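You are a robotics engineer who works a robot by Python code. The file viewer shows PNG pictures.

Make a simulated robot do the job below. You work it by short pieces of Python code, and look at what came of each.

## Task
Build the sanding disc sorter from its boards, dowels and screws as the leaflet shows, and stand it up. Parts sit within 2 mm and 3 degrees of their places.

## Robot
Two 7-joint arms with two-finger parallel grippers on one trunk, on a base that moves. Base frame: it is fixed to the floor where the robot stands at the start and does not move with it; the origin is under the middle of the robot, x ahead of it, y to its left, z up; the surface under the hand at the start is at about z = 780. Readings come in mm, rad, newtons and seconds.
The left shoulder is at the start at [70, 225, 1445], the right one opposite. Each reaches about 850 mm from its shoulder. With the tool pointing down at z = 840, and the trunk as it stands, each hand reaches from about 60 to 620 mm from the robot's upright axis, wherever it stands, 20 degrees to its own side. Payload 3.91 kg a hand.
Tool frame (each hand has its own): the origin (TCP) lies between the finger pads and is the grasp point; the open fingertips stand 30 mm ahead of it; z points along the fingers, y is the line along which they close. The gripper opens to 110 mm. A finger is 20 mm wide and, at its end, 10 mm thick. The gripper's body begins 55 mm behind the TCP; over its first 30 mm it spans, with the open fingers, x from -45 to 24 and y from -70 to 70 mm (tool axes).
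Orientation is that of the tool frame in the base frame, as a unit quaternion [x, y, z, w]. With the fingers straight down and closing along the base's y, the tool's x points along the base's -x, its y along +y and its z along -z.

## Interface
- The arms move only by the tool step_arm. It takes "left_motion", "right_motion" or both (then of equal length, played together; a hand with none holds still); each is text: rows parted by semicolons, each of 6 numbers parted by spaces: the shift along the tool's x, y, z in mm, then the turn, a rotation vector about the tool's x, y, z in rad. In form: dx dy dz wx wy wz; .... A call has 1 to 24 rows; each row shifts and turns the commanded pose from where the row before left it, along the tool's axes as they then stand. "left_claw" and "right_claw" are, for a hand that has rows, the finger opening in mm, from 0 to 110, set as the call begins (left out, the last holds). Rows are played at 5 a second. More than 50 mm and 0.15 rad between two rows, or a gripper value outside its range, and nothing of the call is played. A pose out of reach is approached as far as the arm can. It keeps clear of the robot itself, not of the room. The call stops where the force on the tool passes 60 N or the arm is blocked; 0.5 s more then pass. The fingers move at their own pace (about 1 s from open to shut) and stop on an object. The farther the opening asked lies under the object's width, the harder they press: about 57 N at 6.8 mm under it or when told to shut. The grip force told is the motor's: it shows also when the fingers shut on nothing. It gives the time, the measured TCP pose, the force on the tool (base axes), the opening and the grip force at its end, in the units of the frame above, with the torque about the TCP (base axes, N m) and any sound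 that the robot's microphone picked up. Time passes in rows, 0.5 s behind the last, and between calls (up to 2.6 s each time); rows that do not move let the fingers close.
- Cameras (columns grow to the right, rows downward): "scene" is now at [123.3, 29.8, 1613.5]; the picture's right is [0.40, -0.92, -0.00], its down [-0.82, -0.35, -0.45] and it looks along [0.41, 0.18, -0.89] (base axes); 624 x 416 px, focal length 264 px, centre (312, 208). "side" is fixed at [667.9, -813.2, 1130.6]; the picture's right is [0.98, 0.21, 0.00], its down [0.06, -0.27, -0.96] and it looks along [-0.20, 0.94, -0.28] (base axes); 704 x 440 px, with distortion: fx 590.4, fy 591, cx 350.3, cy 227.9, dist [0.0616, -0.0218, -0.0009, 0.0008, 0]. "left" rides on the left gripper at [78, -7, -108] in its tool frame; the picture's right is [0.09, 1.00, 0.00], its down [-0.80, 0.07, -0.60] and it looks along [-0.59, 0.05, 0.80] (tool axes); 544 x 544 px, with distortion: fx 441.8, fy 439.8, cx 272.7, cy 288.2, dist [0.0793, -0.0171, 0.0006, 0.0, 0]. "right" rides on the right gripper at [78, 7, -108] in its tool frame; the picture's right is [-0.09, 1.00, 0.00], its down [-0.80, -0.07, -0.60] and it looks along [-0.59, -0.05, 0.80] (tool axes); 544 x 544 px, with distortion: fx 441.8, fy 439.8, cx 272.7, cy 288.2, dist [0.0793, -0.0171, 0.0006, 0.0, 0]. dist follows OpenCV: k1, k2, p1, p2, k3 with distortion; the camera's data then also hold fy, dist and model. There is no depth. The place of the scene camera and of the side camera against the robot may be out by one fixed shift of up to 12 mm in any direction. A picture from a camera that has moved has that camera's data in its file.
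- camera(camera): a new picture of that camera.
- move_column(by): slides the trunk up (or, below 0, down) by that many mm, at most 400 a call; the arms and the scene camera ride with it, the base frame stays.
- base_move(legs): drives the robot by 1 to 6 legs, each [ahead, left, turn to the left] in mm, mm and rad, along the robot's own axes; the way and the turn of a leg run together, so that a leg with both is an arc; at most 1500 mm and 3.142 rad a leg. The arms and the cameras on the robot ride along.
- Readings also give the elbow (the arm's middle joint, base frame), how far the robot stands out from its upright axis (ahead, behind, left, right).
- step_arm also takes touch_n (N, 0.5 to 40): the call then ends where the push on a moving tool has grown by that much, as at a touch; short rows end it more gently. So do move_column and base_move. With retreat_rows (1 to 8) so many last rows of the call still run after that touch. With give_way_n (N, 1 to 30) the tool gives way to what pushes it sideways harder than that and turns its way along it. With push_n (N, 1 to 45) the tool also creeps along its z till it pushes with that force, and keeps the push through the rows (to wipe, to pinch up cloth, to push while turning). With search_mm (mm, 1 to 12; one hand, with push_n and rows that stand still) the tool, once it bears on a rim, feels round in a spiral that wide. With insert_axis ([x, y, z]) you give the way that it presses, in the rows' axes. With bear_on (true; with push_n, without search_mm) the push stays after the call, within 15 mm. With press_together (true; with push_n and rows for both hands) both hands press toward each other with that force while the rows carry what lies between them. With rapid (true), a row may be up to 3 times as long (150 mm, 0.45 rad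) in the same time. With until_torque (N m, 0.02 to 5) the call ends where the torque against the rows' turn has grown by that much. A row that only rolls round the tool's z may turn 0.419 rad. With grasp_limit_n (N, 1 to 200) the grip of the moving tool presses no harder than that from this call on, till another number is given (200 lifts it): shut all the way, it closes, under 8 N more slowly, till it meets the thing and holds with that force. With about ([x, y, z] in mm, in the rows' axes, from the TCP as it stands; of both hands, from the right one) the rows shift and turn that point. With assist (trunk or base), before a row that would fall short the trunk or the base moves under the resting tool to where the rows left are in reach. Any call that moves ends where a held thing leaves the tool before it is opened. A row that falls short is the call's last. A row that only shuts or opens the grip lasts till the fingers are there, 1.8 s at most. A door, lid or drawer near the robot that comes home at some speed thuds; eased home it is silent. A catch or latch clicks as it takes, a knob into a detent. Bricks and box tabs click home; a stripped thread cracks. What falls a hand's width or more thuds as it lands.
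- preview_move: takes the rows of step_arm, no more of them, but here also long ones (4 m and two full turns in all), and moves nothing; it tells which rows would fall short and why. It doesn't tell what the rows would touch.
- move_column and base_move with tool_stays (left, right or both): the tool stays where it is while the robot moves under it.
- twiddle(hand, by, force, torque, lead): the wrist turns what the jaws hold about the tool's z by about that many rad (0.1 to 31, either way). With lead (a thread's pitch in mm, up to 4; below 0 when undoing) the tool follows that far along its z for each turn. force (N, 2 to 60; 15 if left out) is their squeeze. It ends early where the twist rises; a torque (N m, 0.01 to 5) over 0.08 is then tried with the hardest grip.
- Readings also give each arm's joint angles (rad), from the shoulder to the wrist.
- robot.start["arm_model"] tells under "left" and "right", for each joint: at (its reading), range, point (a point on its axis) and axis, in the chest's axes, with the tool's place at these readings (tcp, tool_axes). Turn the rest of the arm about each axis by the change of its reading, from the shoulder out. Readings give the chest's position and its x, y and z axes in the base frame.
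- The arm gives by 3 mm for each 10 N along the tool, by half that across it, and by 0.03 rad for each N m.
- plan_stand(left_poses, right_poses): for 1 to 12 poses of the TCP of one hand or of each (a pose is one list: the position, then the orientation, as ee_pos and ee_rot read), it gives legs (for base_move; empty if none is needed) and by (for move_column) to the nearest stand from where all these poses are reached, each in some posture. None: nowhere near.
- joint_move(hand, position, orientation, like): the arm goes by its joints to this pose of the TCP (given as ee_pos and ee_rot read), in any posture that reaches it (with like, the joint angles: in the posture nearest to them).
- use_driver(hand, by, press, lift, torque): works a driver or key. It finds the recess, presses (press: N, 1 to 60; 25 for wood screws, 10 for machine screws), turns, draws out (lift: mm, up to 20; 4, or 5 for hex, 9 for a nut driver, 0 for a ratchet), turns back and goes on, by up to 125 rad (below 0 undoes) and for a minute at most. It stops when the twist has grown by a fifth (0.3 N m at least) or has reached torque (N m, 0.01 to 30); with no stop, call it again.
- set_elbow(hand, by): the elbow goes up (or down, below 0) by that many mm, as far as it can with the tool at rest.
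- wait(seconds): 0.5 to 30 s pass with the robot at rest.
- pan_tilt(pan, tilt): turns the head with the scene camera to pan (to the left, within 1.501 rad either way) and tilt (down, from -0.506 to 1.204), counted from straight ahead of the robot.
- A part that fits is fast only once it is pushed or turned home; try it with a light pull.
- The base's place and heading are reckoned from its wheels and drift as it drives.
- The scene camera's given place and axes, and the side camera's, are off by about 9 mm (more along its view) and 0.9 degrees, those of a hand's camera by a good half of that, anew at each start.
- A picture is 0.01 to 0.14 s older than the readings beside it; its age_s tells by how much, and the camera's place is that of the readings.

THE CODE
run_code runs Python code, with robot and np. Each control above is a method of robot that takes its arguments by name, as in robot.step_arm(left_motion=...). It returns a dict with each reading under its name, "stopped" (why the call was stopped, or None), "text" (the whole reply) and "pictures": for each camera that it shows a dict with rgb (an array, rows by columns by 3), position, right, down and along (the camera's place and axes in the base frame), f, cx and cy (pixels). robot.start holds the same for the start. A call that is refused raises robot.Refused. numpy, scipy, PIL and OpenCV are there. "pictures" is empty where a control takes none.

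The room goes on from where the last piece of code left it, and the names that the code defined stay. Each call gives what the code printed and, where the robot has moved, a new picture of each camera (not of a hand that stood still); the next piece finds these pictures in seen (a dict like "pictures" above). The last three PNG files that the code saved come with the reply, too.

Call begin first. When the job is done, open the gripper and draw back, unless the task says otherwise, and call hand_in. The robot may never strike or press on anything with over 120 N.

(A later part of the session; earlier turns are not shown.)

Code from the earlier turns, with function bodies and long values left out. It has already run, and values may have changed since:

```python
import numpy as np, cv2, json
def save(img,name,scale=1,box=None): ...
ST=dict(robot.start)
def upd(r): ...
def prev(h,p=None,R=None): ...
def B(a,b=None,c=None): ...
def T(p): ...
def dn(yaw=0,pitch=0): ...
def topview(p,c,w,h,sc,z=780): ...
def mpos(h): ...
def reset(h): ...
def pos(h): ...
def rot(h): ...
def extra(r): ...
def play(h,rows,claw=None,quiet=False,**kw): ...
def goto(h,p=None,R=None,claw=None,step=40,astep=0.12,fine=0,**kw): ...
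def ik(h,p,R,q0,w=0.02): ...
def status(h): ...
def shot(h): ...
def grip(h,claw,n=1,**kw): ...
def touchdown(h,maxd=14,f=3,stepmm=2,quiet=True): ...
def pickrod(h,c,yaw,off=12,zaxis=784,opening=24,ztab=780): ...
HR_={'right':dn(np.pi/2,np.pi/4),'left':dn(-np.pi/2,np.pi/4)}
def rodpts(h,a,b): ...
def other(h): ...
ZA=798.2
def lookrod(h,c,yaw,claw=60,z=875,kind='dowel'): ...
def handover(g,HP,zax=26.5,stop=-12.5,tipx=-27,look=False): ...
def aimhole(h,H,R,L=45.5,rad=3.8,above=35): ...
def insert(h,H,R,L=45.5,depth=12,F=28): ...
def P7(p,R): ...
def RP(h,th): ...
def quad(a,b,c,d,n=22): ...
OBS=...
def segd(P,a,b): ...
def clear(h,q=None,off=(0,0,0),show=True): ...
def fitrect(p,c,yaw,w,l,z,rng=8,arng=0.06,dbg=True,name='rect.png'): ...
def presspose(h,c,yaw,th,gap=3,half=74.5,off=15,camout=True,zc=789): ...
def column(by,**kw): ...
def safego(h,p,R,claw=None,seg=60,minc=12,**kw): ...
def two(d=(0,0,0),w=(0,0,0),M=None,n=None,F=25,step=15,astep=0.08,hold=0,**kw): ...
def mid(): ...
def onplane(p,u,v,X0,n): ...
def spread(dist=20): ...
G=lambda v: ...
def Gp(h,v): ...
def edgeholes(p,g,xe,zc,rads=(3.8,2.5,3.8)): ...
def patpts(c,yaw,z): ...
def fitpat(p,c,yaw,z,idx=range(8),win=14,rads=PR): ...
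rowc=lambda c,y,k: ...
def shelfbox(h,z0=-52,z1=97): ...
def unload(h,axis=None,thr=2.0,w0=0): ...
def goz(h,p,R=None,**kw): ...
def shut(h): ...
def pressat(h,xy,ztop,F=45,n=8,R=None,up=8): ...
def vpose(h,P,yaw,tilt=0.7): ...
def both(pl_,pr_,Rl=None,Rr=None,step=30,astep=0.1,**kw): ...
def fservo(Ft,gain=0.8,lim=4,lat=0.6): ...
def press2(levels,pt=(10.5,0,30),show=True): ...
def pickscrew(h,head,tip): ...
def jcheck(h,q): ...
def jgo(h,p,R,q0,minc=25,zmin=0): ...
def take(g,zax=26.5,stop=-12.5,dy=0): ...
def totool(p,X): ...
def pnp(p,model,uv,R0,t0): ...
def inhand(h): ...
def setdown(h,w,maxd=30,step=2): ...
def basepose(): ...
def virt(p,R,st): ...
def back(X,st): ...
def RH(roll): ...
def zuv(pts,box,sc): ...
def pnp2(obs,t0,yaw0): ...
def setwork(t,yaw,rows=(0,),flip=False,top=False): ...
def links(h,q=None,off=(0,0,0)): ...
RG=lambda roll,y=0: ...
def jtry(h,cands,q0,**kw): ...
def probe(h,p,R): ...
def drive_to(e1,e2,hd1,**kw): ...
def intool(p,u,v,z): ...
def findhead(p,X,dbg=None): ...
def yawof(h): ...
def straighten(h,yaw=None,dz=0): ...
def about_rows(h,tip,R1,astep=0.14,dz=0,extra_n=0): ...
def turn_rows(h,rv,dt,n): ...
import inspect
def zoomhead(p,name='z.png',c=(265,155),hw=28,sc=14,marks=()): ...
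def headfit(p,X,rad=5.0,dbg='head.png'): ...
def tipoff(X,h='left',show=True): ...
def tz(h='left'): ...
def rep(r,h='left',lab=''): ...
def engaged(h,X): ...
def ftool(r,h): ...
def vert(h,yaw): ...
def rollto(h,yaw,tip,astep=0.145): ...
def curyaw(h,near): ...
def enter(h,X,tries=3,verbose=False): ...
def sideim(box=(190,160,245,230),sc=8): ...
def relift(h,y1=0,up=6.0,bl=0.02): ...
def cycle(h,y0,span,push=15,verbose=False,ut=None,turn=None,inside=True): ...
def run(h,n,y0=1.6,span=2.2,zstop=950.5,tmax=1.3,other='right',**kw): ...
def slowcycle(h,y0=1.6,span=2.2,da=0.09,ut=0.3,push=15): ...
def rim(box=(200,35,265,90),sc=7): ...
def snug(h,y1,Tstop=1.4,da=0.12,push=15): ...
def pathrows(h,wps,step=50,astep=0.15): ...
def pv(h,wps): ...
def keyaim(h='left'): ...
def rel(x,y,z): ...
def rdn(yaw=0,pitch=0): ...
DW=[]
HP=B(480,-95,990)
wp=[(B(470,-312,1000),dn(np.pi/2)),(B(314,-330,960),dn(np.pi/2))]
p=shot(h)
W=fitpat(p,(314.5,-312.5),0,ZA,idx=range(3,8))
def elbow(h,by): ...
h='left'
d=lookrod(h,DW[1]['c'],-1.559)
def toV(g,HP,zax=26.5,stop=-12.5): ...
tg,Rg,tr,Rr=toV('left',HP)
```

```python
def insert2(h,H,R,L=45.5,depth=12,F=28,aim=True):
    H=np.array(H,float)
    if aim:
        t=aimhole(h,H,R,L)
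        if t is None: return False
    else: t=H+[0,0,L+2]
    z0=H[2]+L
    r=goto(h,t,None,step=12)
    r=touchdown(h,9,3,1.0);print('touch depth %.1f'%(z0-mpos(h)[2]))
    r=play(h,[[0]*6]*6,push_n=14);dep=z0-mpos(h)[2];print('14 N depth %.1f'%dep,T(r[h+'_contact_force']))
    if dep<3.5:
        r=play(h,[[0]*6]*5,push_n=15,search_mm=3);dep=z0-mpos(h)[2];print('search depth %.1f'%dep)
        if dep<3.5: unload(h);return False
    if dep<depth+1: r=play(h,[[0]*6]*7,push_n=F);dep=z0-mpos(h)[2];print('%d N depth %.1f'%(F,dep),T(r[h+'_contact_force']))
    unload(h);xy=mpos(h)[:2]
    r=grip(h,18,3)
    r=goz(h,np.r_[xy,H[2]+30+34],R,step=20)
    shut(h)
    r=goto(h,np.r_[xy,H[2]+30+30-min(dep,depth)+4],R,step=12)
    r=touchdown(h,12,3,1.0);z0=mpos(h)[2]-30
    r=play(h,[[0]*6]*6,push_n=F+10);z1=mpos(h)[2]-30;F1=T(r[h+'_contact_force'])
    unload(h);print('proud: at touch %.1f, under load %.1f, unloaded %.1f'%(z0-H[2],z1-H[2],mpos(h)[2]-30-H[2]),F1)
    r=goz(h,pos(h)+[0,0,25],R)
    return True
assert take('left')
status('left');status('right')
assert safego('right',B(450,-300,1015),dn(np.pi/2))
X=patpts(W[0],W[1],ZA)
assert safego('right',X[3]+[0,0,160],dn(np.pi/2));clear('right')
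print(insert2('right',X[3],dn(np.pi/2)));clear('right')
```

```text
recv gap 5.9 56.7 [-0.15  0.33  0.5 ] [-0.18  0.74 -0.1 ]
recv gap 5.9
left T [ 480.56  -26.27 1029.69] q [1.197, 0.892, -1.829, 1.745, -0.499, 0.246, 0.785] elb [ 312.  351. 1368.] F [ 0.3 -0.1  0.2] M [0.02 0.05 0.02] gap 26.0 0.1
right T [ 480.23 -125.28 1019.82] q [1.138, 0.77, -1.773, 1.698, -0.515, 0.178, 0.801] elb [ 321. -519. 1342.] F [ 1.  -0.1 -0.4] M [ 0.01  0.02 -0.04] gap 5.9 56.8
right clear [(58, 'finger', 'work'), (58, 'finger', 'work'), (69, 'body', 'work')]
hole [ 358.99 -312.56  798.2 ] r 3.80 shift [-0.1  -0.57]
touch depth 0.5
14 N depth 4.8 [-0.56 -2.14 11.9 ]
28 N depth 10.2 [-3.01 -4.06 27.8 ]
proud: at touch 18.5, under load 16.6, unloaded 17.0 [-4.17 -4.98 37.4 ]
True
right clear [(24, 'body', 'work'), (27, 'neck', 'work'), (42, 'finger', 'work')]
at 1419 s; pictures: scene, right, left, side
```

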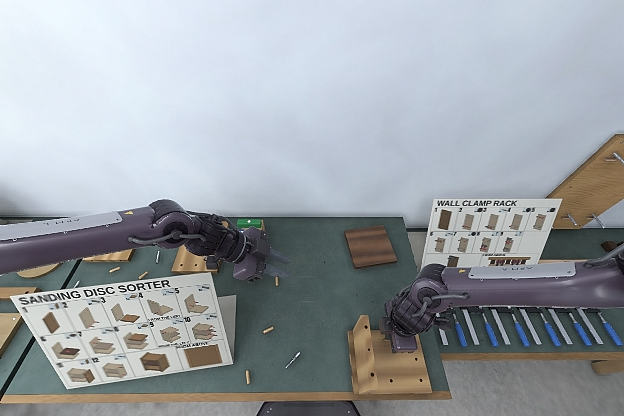

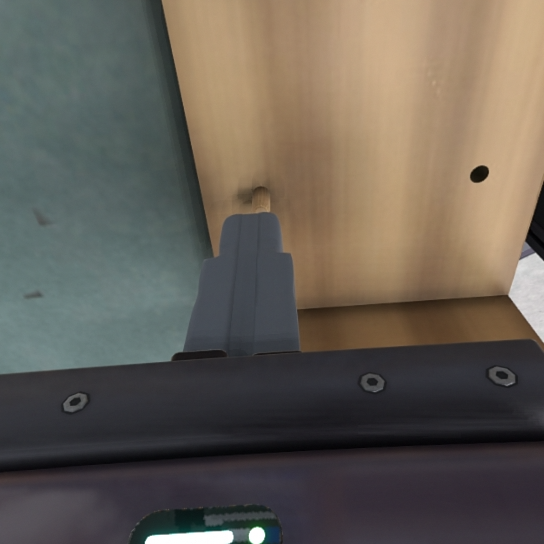

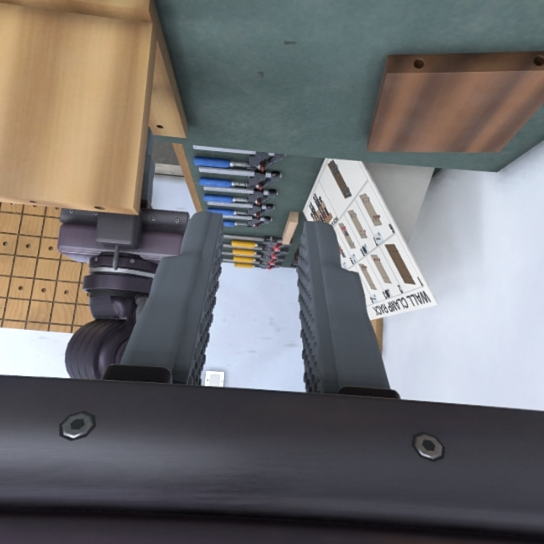

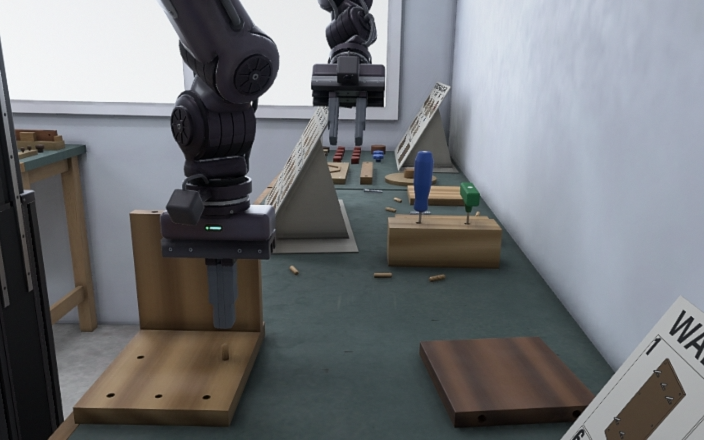

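```python
def fetch(g,c,yaw,HP,via=None,dy=0,opening=24,lookz=875,off=12):
    assert safego(g,B(c[0],c[1],960) if via is None else via,dn(yaw))
    d=lookrod(g,c,yaw,z=lookz);clear(g);assert d and abs(d['L']-31)<3
    cc=d['c']+T(dn(d['ang'])[:,1])[:2]*dy
    assert pickrod(g,cc,d['ang'],opening=opening,off=off)
    assert 4<ST[g+'_finger_gap']<8
def passon(g,HP,look=False):
    h=other(g);tg,Rg,tr,Rr=toV(g,HP)
    assert safego(g,np.r_[pos(g)[:2],max(960,pos(g)[2])],rot(g))
    assert safego(g,tg,Rg)
    assert safego(h,tr+B(0,-40 if h=='right' else 40,0),Rr,claw=24)
    assert handover(g,HP,look=look)
assert safego('right',B(380,-325,1015),dn(np.pi/2),claw=24)
fetch('left',DW[2]['c'],0.117,HP,via=B(520,-30,940))
passon('left',HP)
assert safego('right',B(430,-310,1015),dn(np.pi/2))
assert safego('right',X[4]+[0,0,160],dn(np.pi/2));clear('right');status('right')
print(insert2('right',X[4],dn(np.pi/2)));clear('right')
```

```text
would come near (1, 'cam', 'leaf') [ 487.13  -26.89 1014.74]
Traceback (most recent call last):
  File "code138", line 14, in <module>
    fetch('left',DW[2]['c'],0.117,HP,via=B(520,-30,940))
    ~~~~~^^^^^^^^^^^^^^^^^^^^^^^^^^^^^^^^^^^^^^^^^^^^^^^
  File "code138", line 2, in fetch
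    assert safego(g,B(c[0],c[1],960) if via is None else via,dn(yaw))
           ~~~~~~^^^^^^^^^^^^^^^^^^^^^^^^^^^^^^^^^^^^^^^^^^^^^^^^^^^^
AssertionError
at 1422 s; pictures: scene, right, side
```

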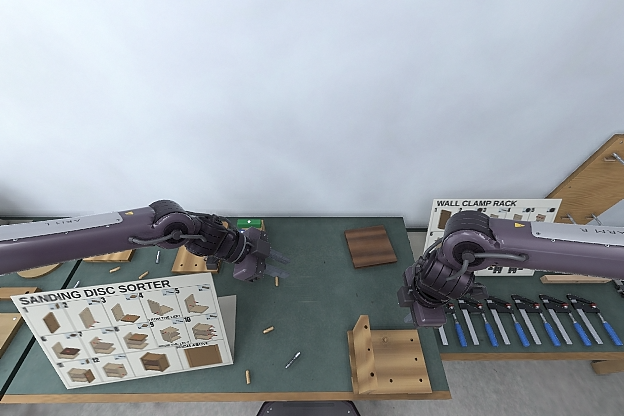

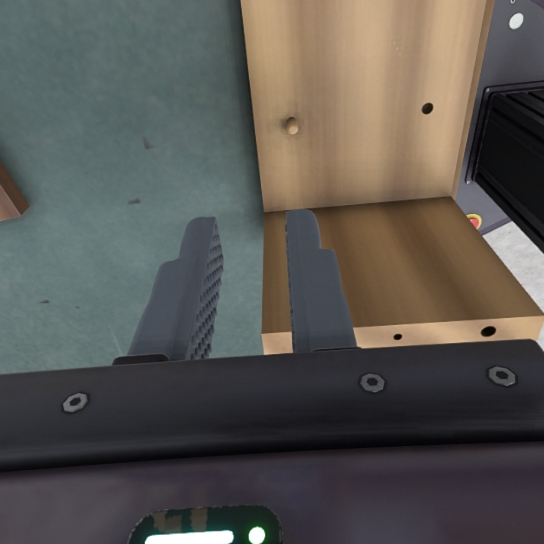

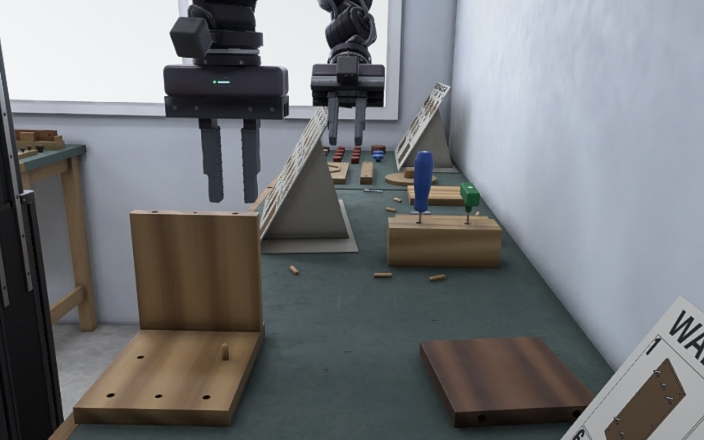

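```python
clear('left');status('left')
r=goto('left',pos('left')+B(20,-70,0),None,step=15);clear('left')
HP=B(500,-135,990)
fetch('left',DW[2]['c'],0.117,HP,via=B(530,-60,960))
passon('left',HP);clear('left')
assert safego('right',B(430,-310,1015),dn(np.pi/2))
assert safego('right',X[4]+[0,0,160],dn(np.pi/2));clear('right');status('right')
print(insert2('right',X[4],dn(np.pi/2)));clear('right')
```

```text
left clear [(-1, 'cam', 'leaf'), (52, 'neck', 'leaf'), (66, 'wrist', 'leaf')]
left T [ 480.56  -26.27 1029.69] q [1.201, 0.895, -1.827, 1.751, -0.503, 0.246, 0.787] elb [ 309.  351. 1363.] F [ 0.4 -0.4 -0.5] M [ 0.    0.   -0.01] gap 26.0 0.1
left clear [(69, 'cam', 'leaf'), (100, 'wrist', 'leaf'), (105, 'neck', 'leaf')]
{'c': array([542.72,   5.75]), 'ang': np.float64(0.11526862332565813), 'L': np.float64(31.65517315434674), 'W': np.float64(8.246654508303614)}
left clear [(16, 'body', 'blue'), (16, 'finger', 'block'), (42, 'neck', 'blue')]
touch True [531.45   4.47 809.  ] [-0.53 -0.12 -0.4 ]
gap 5.9 56.0 [0.49 0.53 0.1 ]
gap 5.9
recv gap 6.3 57.1 [1.18 0.41 0.4 ] [-0.18  0.13 -0.2 ]
recv gap 6.3
left clear [(43, 'cam', 'leaf'), (83, 'wrist', 'leaf'), (85, 'neck', 'leaf')]
right clear [(57, 'finger', 'work'), (57, 'finger', 'work'), (68, 'body', 'work')]
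right T [ 263.17 -311.95  958.27] q [1.143, 1.047, -2.143, 2.206, -0.834, -0.698, 0.942] elb [ 262. -572. 1368.] F [ 0.8  0.1 -1.2] M [-0.01  0.01 -0.01] gap 6.3 57.0
hole [ 263.04 -310.99  798.2 ] r 3.81 shift [-1.    0.78]
touch depth 0.3
14 N depth 4.3 [-0.79 -3.52 12.3 ]
28 N depth 12.8 [ 0.21  0.67 -0.4 ]
proud: at touch 19.6, under load 17.6, unloaded 17.5 [-1.5  -5.33 34.7 ]
True
right clear [(23, 'body', 'work'), (25, 'neck', 'work'), (42, 'finger', 'work')]
at 1483 s; pictures: scene, right, left, side, rod.png, ho.png
```

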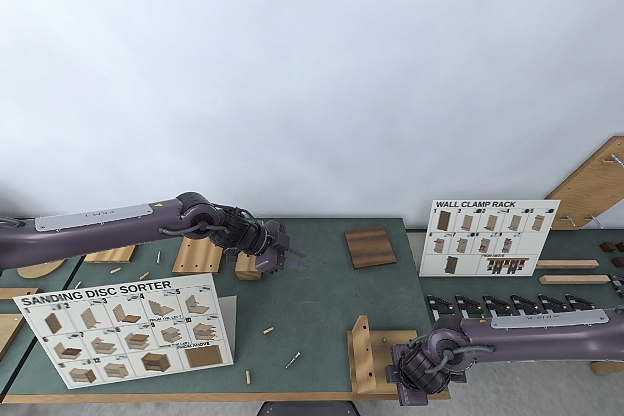

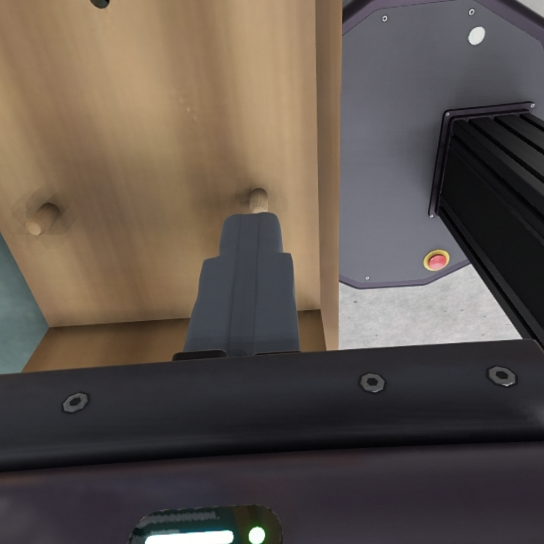

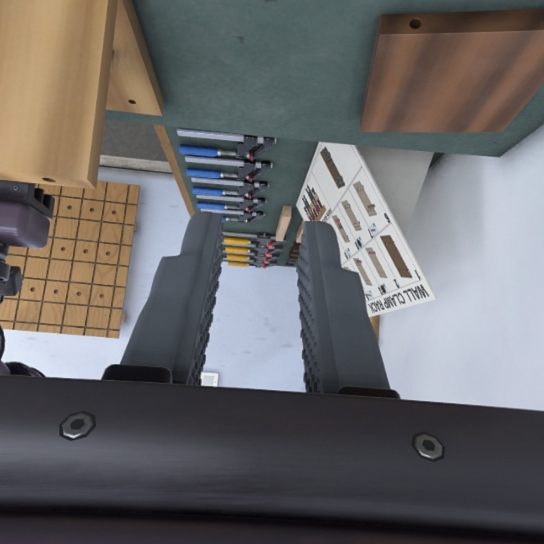

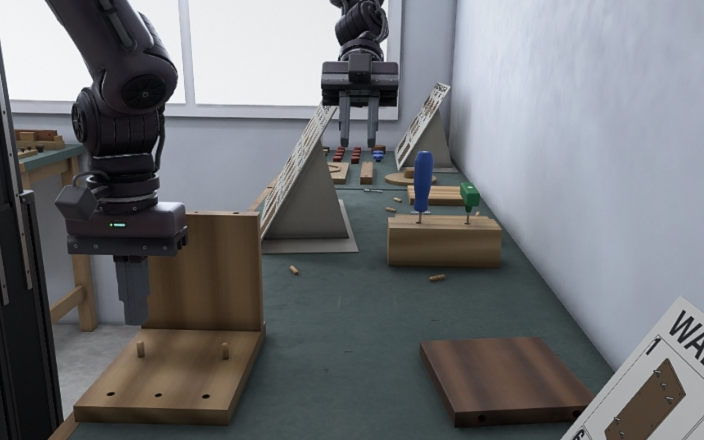

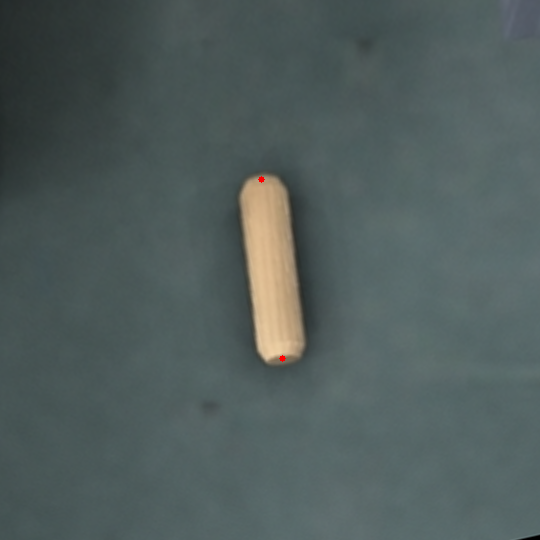

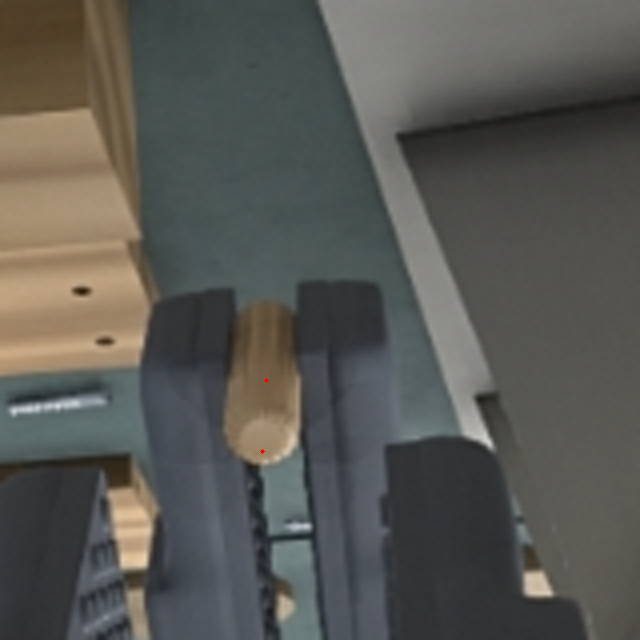

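```python
assert safego('right',B(300,-325,1015),dn(np.pi/2),claw=24)
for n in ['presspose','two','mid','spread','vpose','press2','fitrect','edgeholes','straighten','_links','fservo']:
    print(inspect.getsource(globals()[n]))
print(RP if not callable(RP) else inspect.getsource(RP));print(P7)
```

```text
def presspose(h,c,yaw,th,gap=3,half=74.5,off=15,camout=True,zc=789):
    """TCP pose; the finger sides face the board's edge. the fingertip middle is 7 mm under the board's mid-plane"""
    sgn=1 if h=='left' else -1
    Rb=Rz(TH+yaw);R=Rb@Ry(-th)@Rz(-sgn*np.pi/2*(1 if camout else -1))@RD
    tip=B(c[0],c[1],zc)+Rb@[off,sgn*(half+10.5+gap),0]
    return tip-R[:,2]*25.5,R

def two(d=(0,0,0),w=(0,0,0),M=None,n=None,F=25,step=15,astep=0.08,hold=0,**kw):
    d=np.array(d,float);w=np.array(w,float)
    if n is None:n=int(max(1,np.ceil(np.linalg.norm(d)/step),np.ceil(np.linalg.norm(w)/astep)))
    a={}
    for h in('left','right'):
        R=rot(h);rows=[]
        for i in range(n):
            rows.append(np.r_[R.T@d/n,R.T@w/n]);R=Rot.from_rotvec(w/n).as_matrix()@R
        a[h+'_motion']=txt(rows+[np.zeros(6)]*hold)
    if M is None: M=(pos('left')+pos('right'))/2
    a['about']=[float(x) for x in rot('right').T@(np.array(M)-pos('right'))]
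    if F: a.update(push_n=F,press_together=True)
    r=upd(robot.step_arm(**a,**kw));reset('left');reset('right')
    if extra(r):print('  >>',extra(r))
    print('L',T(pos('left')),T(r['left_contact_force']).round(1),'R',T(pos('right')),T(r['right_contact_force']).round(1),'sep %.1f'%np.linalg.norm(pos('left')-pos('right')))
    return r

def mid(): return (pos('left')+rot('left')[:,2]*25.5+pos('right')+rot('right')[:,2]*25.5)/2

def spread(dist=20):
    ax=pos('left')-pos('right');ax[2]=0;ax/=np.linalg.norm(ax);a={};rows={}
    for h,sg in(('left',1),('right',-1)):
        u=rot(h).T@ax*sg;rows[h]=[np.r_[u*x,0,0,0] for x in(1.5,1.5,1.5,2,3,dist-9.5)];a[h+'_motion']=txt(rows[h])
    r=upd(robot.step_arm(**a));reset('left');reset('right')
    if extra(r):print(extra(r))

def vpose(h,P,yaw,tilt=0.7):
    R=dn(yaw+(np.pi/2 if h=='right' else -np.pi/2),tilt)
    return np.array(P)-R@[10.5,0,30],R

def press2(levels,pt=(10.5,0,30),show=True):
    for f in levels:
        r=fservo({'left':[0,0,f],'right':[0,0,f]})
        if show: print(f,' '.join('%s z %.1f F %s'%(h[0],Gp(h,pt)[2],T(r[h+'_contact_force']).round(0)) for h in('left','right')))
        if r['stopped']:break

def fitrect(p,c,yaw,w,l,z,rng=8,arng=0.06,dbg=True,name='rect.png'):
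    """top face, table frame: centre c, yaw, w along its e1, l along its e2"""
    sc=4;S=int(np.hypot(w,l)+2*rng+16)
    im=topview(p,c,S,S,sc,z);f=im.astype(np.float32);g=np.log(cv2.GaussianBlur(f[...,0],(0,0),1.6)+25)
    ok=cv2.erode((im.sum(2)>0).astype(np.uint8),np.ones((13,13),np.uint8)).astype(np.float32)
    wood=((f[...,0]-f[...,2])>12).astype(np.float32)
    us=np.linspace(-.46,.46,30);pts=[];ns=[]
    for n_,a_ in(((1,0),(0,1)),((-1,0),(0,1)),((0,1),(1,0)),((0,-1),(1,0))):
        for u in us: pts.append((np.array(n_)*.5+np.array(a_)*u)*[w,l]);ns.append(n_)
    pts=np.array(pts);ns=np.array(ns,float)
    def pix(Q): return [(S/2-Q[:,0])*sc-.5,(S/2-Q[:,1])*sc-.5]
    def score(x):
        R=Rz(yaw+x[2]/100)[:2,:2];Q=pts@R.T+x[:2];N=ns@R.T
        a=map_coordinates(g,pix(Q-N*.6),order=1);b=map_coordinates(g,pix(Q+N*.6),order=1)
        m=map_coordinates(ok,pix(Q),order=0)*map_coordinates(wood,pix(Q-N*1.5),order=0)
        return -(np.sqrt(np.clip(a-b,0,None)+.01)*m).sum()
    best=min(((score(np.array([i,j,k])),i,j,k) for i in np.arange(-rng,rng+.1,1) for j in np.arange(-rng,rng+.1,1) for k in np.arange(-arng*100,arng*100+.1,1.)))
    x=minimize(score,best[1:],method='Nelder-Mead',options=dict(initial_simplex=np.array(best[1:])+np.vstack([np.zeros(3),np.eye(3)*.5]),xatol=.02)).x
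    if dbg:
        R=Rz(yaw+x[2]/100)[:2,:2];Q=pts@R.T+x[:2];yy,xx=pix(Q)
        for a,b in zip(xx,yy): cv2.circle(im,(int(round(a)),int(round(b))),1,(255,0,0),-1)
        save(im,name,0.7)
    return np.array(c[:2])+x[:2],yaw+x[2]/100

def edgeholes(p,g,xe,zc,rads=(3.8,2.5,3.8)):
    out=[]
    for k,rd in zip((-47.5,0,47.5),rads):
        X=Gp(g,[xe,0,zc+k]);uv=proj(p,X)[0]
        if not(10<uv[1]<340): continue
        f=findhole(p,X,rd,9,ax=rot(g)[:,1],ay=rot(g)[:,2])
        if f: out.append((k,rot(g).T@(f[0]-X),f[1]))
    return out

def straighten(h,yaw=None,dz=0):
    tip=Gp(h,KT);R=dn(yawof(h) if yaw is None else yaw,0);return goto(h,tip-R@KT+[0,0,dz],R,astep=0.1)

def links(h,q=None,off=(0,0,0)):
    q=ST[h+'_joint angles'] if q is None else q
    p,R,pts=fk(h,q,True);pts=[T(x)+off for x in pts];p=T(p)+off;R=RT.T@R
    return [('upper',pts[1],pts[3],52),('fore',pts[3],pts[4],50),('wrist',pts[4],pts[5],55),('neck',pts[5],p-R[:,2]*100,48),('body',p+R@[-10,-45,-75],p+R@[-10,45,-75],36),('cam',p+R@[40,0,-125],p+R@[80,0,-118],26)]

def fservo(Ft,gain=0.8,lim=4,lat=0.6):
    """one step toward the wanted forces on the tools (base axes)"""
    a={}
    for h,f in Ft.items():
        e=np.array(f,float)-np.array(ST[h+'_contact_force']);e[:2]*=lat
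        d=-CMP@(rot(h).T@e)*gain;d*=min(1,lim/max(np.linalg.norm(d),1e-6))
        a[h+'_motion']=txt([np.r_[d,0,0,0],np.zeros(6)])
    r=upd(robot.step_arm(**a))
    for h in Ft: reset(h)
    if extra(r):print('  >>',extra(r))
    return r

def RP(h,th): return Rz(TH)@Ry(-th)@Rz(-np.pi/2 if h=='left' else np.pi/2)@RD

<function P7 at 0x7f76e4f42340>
at 1486 s; pictures: scene, right, side
```

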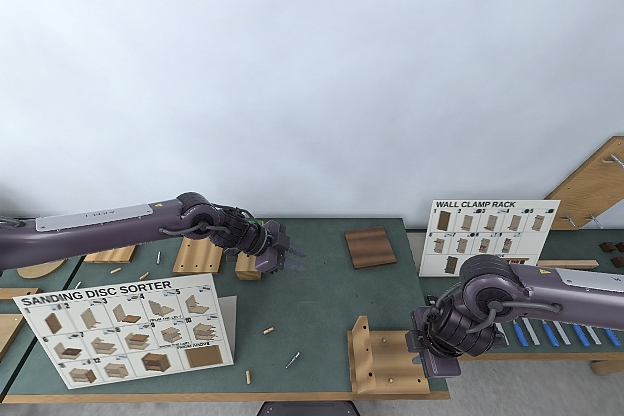

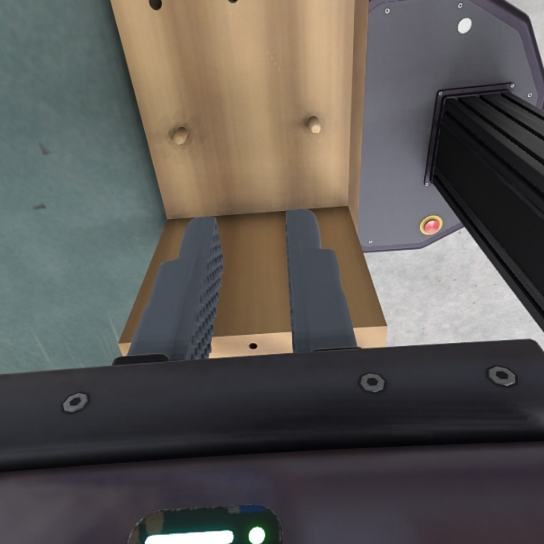

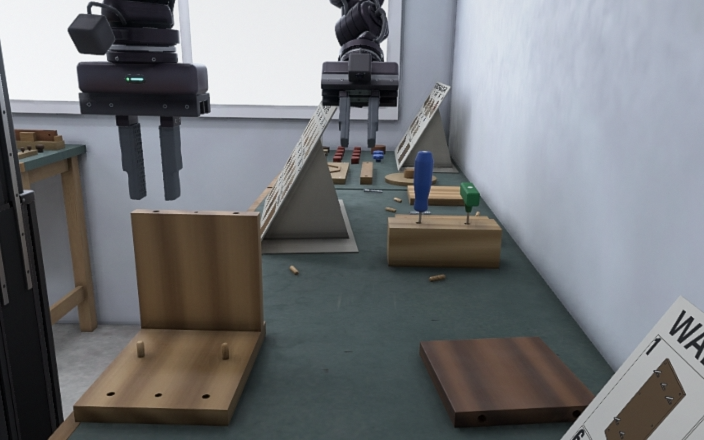

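```python
assert safego('right',B(480,-320,1010),dn(0.9),claw=100)
assert safego('right',B(600,-310,990),dn(0.6,0.25),claw=100)
status('right');clear('right')
p=shot('right');DS=fitrect(p,(672,-318),0.15,149,149,798,rng=12,arng=0.08);print(DS)
assert safego('left',B(450,-60,1000),dn(-0.9),claw=60)
assert safego('left',B(340,-50,900),dn(-0.75),claw=60);status('left');clear('left')
p=shot('left');save(topview(p,(325,-50),100,100,8,784.5),'rod.png')
```

```text
right T [ 599.52 -310.37  990.32] q [1.196, 0.749, -1.662, 1.393, -0.916, -0.209, 1.524] elb [ 330. -510. 1359.] F [-0.9  0.3 -0.3] M [ 0.02 -0.    0.02] gap 99.9 0.0
right clear [(96, 'body', 'nleaf'), (99, 'finger', 'nleaf'), (132, 'neck', 'nleaf')]
(array([ 666.94, -316.85]), np.float64(0.15439657882207214))
left T [339.89 -50.06 900.17] q [0.979, 0.37, -1.909, 1.674, -1.049, -0.604, 2.066] elb [ 355.  220. 1283.] F [-0.4 -0.7  0.4] M [ 0.   -0.04  0.03] gap 60.0 0.0
left clear [(89, 'finger', 'table'), (89, 'finger', 'table'), (103, 'body', 'work')]
at 1500 s; pictures: scene, right, left, side, rect.png, rod.png
```

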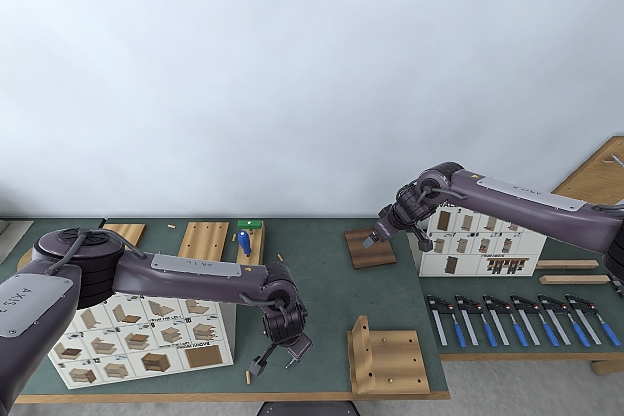

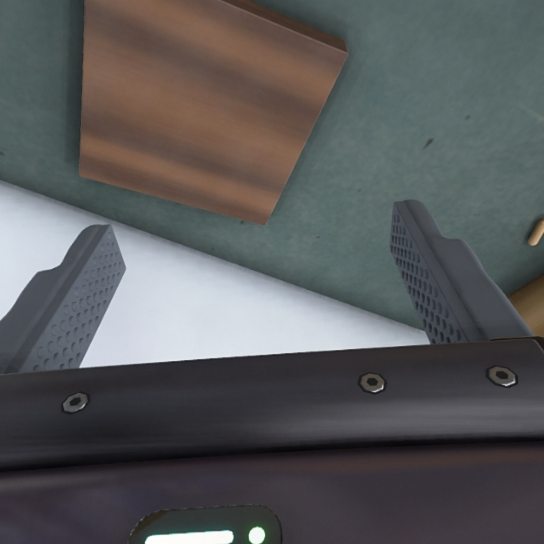

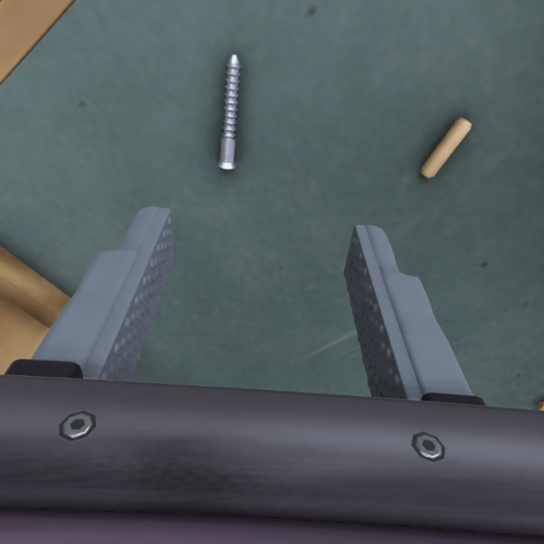

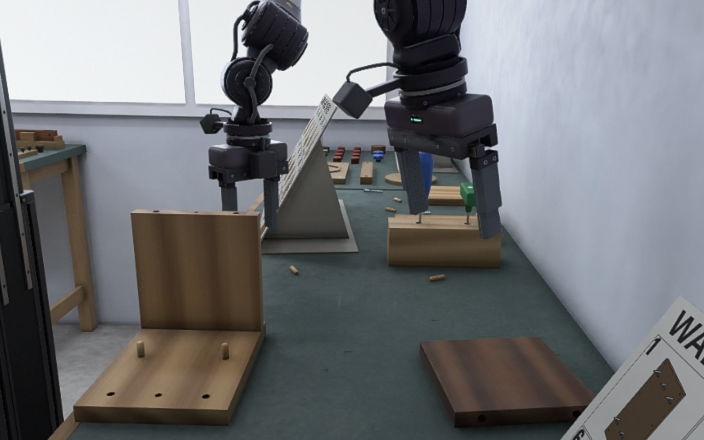

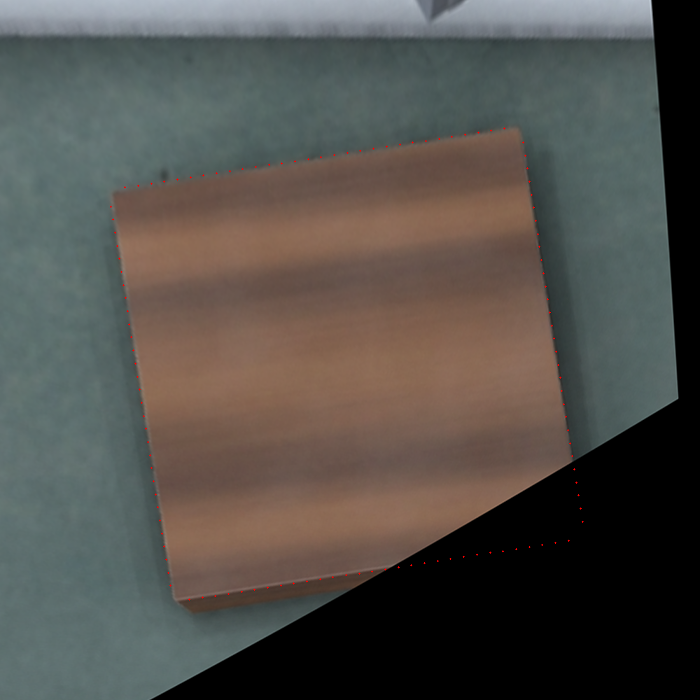

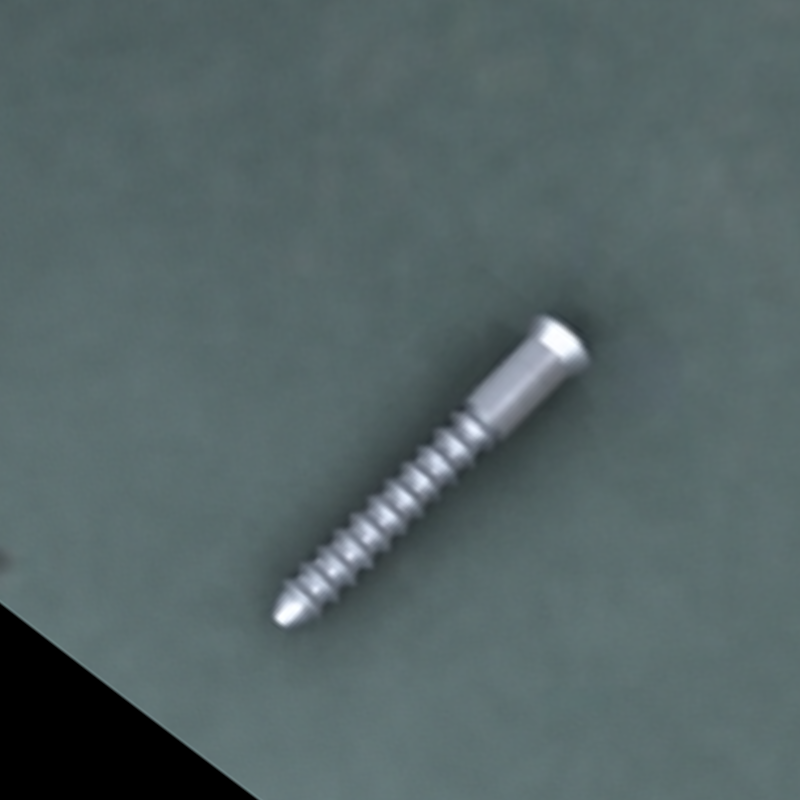

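```python
h='left'
assert pickscrew(h,(333.1,-70.6),(297.3,-35.0));status(h)
R=dn(-0.7)
assert safego(h,B(470,-20,880),R)
assert safego(h,B(505,22,830),R);clear(h)
r=goto(h,B(505,22,815),R,step=8)
r=touchdown(h,8,2.0,1.0);status(h)
r=grip(h,20,3)
r=goz(h,pos(h)+[0,0,60],step=20)
p=shot(h);save(topview(p,(505,22),100,100,6,784.5),'rod.png')
```

```text
touch True [311.77 -49.68 810.9 ] [-0.67  0.21 -0.6 ]
gap 5.0 57.2 [-0.21 -0.67  0.1 ]
gap 5.0
left T [312.08 -50.12 877.3 ] q [0.918, 0.36, -1.95, 1.656, -0.983, -0.66, 2.014] elb [ 345.  216. 1264.] F [0.3 0.4 0.6] M [-0.01  0.02 -0.01] gap 5.0 56.7
left clear [(19, 'finger', 'table'), (19, 'finger', 'table'), (30, 'body', 'block')]
left T [505.41  22.19 814.4 ] q [0.953, 0.25, -1.895, 0.909, -0.831, -0.206, 1.564] elb [ 361.  181. 1270.] F [-0.6 -0.6  0.4] M [-0.01 -0.01 -0.01] gap 5.0 56.7
at 1517 s; pictures: scene, left, side, rod.png
```

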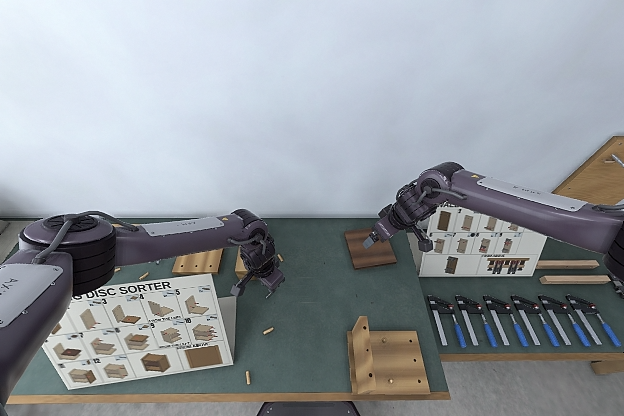

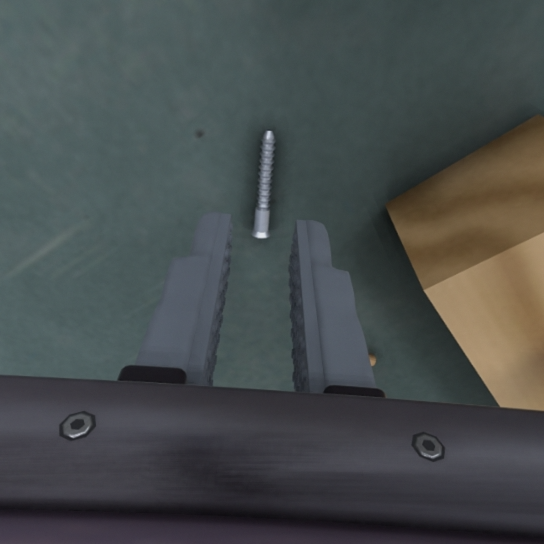

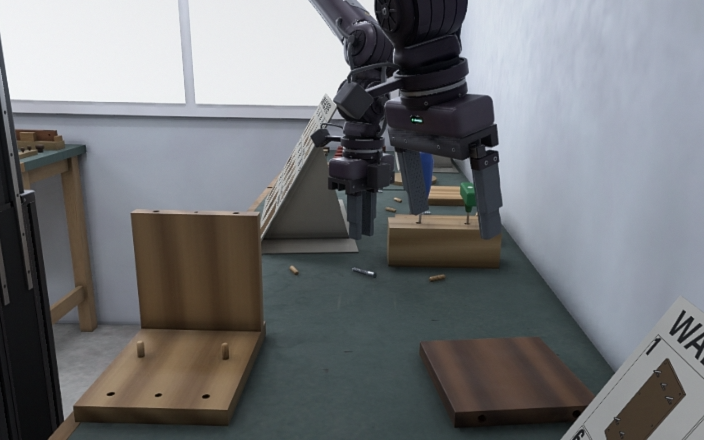

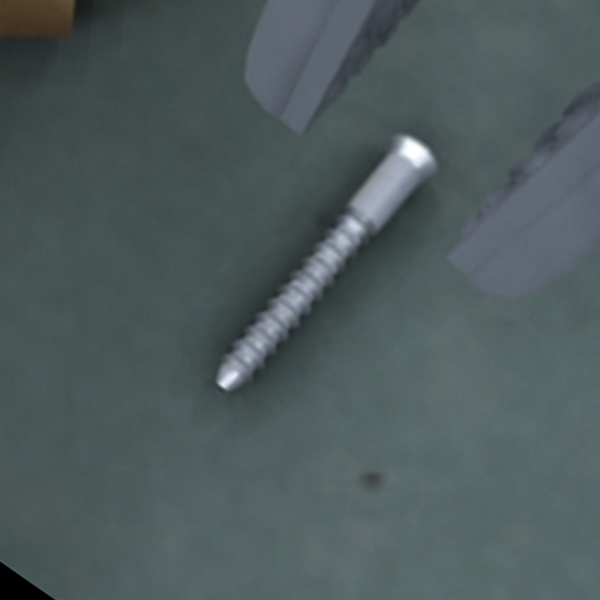

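```python
def pushpose(c,phi,th=0.45,gap=0,dz=0,half=74.5):
    u=np.array([np.cos(phi),np.sin(phi)]);R=dn(phi-np.pi,th);z=784+30*np.cos(th)+10*np.sin(th)
    s_=(z-798-10*np.sin(th))/np.cos(th);a=10*np.cos(th)-s_*np.sin(th)
    q=np.array(c)-u*(half+a+gap);return B(q[0],q[1],z+dz),R
c0=DS[0];phi0=np.pi/2+DS[1];lf=np.array([-np.sin(phi0),np.cos(phi0)])
E2=-108.;rad=(E2-c0[1])/(1+lf[1]);COR=c0+rad*lf;print(rad,COR)
def arc(phi): return COR-rad*np.array([-np.sin(phi),np.cos(phi)])
PATH=[(arc(f),f) for f in np.linspace(phi0,np.pi,6)]+[(np.array([e,E2]),np.pi) for e in(350,252)]
def chk(h,poses,st,q0,show=True):
    c,hd=basepose();out=[];q=np.array(q0,float)
    for p_,R_ in poses:
        pv_,Rv=virt(p_,R_,st);q,e,ea=ik(h,pv_,Rv,q)
        cl=[]
        for nm,a,b,rd in links(h,q):
            a,b=back(B(*a),st),back(B(*b),st);a[2]+=0;b[2]+=0
            for k,P_ in OBS.items(): cl.append((round(segd(P_,a,b)-rd),nm,k))
            cl.append((round(812-max(a[0],b[0])-rd),nm,'wall'))
        cl.sort();out.append((q.round(2),round(e),round(ea,2),cl[0]))
        if show: print('  ',T(p_).round(),*out[-1])
    return out
setwork(np.array([311,-235,780]),0,rows=(0,))
for st in[(100,-60,0,-50),(48,-94,0,-50),(60,0,-0.4,-50)]:
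    print(st);chk('right',[pushpose(*PATH[0],gap=8,dz=60)]+[pushpose(c_,f) for c_,f in PATH],st,[0.4,0.2,-0.3,1.2,0,-1.3,2.0])
```

```text
246.80567473351022 [ 423.07 -354.81]
(100, -60, 0, -50)
   [ 680. -401.  875.] [ 0.51  0.31 -0.46  0.93 -0.12 -1.35  1.81] 0 0.0 (44, 'finger', 'nleaf')
   [ 679. -393.  815.] [ 0.61  0.22 -0.55  0.6  -0.06 -1.14  1.81] 0 0.0 (56, 'body', 'nleaf')
   [ 679. -320.  815.] [ 0.54  0.21 -0.69  0.77 -0.09 -1.14  1.75] 0 0.0 (66, 'body', 'wall')
   [ 659. -250.  815.] [ 0.48  0.24 -0.84  0.96 -0.12 -1.13  1.69] 0 0.0 (92, 'finger', 'wall')
   [ 621. -188.  815.] [ 0.43  0.29 -1.    1.15 -0.14 -1.11  1.63] 0 0.0 (72, 'fore', 'work')
   [ 566. -139.  815.] [ 0.4   0.37 -1.18  1.33 -0.13 -1.08  1.56] 0 0.0 (50, 'fore', 'work')
   [ 500. -108.  815.] [ 0.4   0.46 -1.38  1.51 -0.07 -1.04  1.46] 0 0.0 (34, 'wrist', 'work')
   [ 427. -108.  815.] [ 0.41  0.53 -1.61  1.65  0.15 -1.11  1.47] 0 0.0 (29, 'wrist', 'work')
   [ 329. -108.  815.] [ 0.51  0.5  -2.04  1.74  0.51 -1.22  1.5 ] 0 0.0 (22, 'wrist', 'work')
(48, -94, 0, -50)
   [ 680. -401.  875.] [ 0.78  0.14 -0.54  0.49 -0.06 -1.22  1.78] 0 0.0 (44, 'finger', 'nleaf')
   [ 679. -393.  815.] [ 0.86  0.03 -0.57  0.12  0.   -0.94  1.77] 14 0.05 (52, 'body', 'nleaf')
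   [ 679. -320.  815.] [ 0.85 -0.07 -0.68  0.12  0.   -0.89  1.65] 6 0.02 (70, 'finger', 'wall')
   [ 659. -250.  815.] [ 0.68 -0.   -0.82  0.51 -0.05 -1.    1.58] 0 0.0 (92, 'finger', 'wall')
   [ 621. -188.  815.] [ 0.56  0.08 -0.96  0.83 -0.09 -1.04  1.52] 0 0.0 (71, 'fore', 'work')
   [ 566. -139.  815.] [ 0.47  0.18 -1.11  1.08 -0.12 -1.04  1.46] 0 0.0 (48, 'fore', 'work')
   [ 500. -108.  815.] [ 0.43  0.29 -1.27  1.3  -0.13 -1.01  1.38] 0 0.0 (35, 'wrist', 'work')
   [ 427. -108.  815.] [ 0.39  0.39 -1.44  1.49  0.03 -1.09  1.42] 0 0.0 (30, 'wrist', 'work')
   [ 329. -108.  815.] [ 0.43  0.44 -1.78  1.64  0.31 -1.2   1.47] 0 0.0 (23, 'wrist', 'work')
(60, 0, -0.4, -50)
   [ 680. -401.  875.] [ 0.98 -0.18 -0.67  0.12  0.   -0.88  1.56] 42 0.15 (40, 'finger', 'nleaf')
   [ 679. -393.  815.] [ 0.9  -0.17 -0.72  0.12  0.   -0.76  1.61] 65 0.2 (49, 'finger', 'nleaf')
   [ 679. -320.  815.] [ 0.87 -0.25 -0.8   0.12  0.   -0.72  1.46] 51 0.15 (104, 'finger', 'nleaf')
   [ 659. -250.  815.] [ 0.83 -0.33 -0.87  0.12  0.   -0.7   1.3 ] 30 0.08 (101, 'fore', 'work')
   [ 621. -188.  815.] [ 0.77 -0.39 -0.94  0.12 -0.01 -0.68  1.14] 2 0.0 (95, 'wrist', 'work')
   [ 566. -139.  815.] [ 0.52 -0.07 -1.11  0.83 -0.08 -0.88  1.07] 0 0.0 (56, 'fore', 'work')
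   [ 500. -108.  815.] [ 0.42  0.12 -1.23  1.16 -0.16 -0.88  1.  ] 0 0.0 (43, 'wrist', 'work')
   [ 427. -108.  815.] [ 0.34  0.3  -1.34  1.42 -0.04 -0.94  1.01] 0 0.0 (38, 'wrist', 'work')
   [ 329. -108.  815.] [ 0.29  0.48 -1.56  1.65  0.23 -0.98  0.98] 0 0.0 (37, 'body', 'work')
at 1517 s; pictures: none, as the robot has not moved
```

```python
h='left'
assert safego(h,B(500,-30,960),dn(-0.9))
assert safego(h,B(480,-50,1100),dn(-1.3,0.5))
print(prev(h,B(440,130,1190),dn(-1.3,0.8)))
assert safego(h,B(460,0,1170),dn(-1.3,0.8))
assert safego(h,B(440,130,1190),dn(-1.3,0.8));status(h);clear(h)
h='right'
assert safego(h,B(560,-320,980),dn(0.3,0.3),claw=110)
elbow(h,-190);clear(h)
r=drive_to(100,-60,0);r=column(-50);status('left');status('right');clear('left');clear('right')
```

```text
every row is in reach
left T [ 439.97  129.8  1190.27] q [1.258, 1.63, -1.506, 2.206, -0.744, 0.391, 0.925] elb [ 128.  433. 1448.] F [-0.3 -0.6  0.2] M [ 0.01 -0.01  0.04] gap 20.1 0.0
left clear [(120, 'finger', 'leaf'), (126, 'finger', 'leaf'), (151, 'cam', 'leaf')]
[]
right T [ 559.28 -320.31  983.  ] q [0.161, 0.281, -0.04, 1.541, -1.11, -1.168, 0.862] elb [ 182. -405. 1162.] F [-0.3 -0.  -0.2] M [ 0.   -0.04  0.04] gap 110.2 0.0
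right clear [(93, 'finger', 'nleaf'), (116, 'body', 'nleaf'), (147, 'finger', 'work')]
base [101.34 -56.21] hd -0.007 []
left T [ 491.81  163.34 1140.8 ] q [1.265, 1.625, -1.511, 2.199, -0.747, 0.391, 0.927] elb [ 179.  463. 1398.] F [0.3 0.6 0.7] M [-0.04  0.03  0.  ] gap 20.1 0.0
right T [ 609.39 -286.69  933.2 ] q [0.159, 0.281, -0.044, 1.541, -1.105, -1.166, 0.859] elb [ 235. -369. 1116.] F [ 1.  -0.6  0.8] M [-0.03  0.01  0.01] gap 110.2 0.1
left clear [(71, 'finger', 'leaf'), (83, 'finger', 'leaf'), (95, 'cam', 'leaf')]
right clear [(107, 'body', 'nleaf'), (110, 'finger', 'nleaf'), (122, 'finger', 'table')]
at 1535 s; pictures: scene, right, left, side
```

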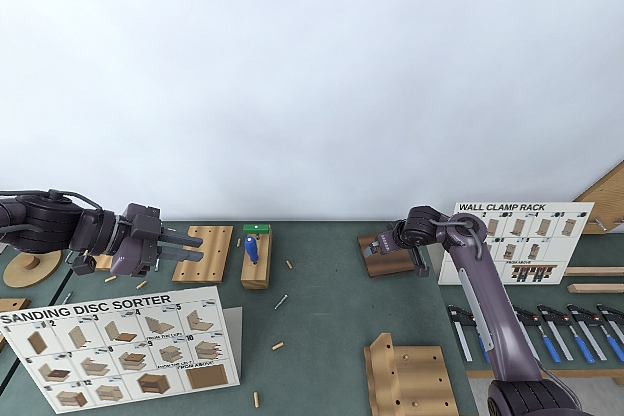

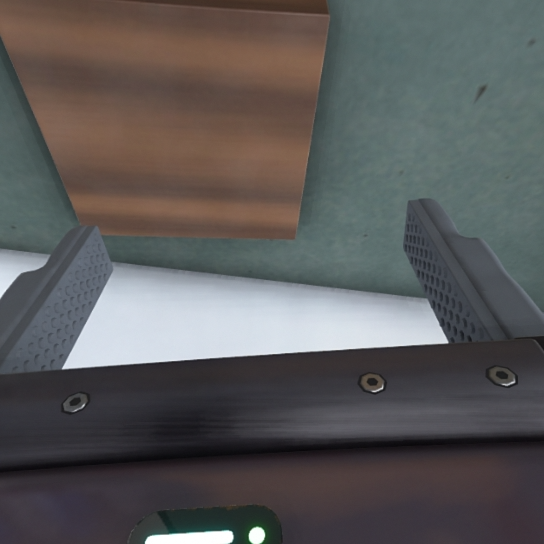

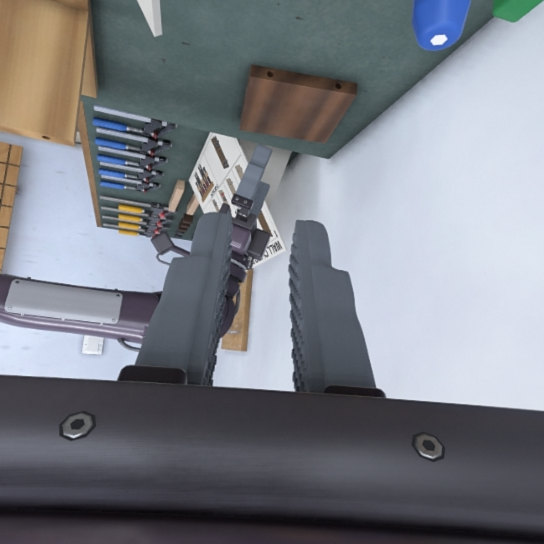

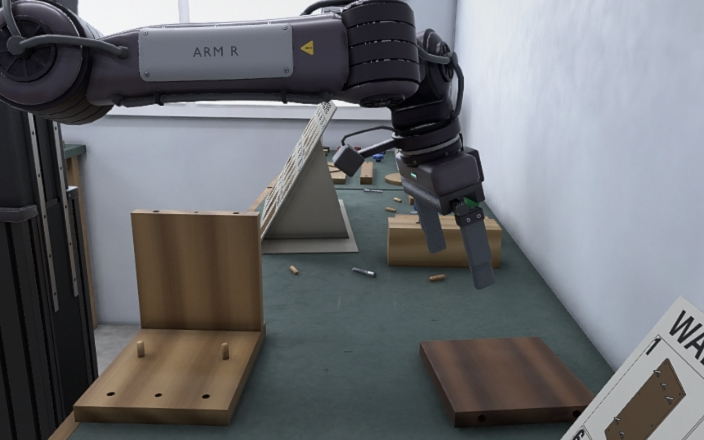

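```python
h='right'
p=shot(h);DS=fitrect(p,DS[0],DS[1],149,149,798,rng=10,arng=0.04);print(DS)
c0=DS[0];phi0=np.pi/2+DS[1];lf=np.array([-np.sin(phi0),np.cos(phi0)]);rad=(E2-c0[1])/(1+lf[1]);COR=c0+rad*lf;print(rad,COR)
p0,R0=pushpose(c0,phi0,gap=8,dz=70)
assert safego(h,B(650,-330,900),dn(-0.6,0.4))
assert safego(h,p0,R0);status(h);clear(h)
p0,R0=pushpose(c0,phi0,gap=8,dz=25)
assert safego(h,p0,R0);status(h);clear(h)
```

```text
(array([ 666.25, -316.84]), np.float64(0.15637575931735886))
247.3639900030688 [ 421.91 -355.36]
right T [ 679.86 -400.91  885.4 ] q [0.478, 0.274, -0.422, 0.979, 0.155, -1.384, 1.527] elb [ 319. -361. 1146.] F [0.9 0.4 0.9] M [ 0.03 -0.    0.03] gap 110.2 0.1
right clear [(39, 'finger', 'nleaf'), (47, 'body', 'nleaf'), (59, 'body', 'wall')]
right T [ 679.6  -401.09  840.65] q [0.522, 0.223, -0.445, 0.775, 0.162, -1.23, 1.545] elb [ 330. -345. 1151.] F [-0.4  0.1 -0.4] M [-0.03  0.    0.01] gap 110.2 0.1
right clear [(32, 'finger', 'table'), (33, 'finger', 'table'), (47, 'body', 'nleaf')]
at 1543 s; pictures: scene, right, side, rect.png
```

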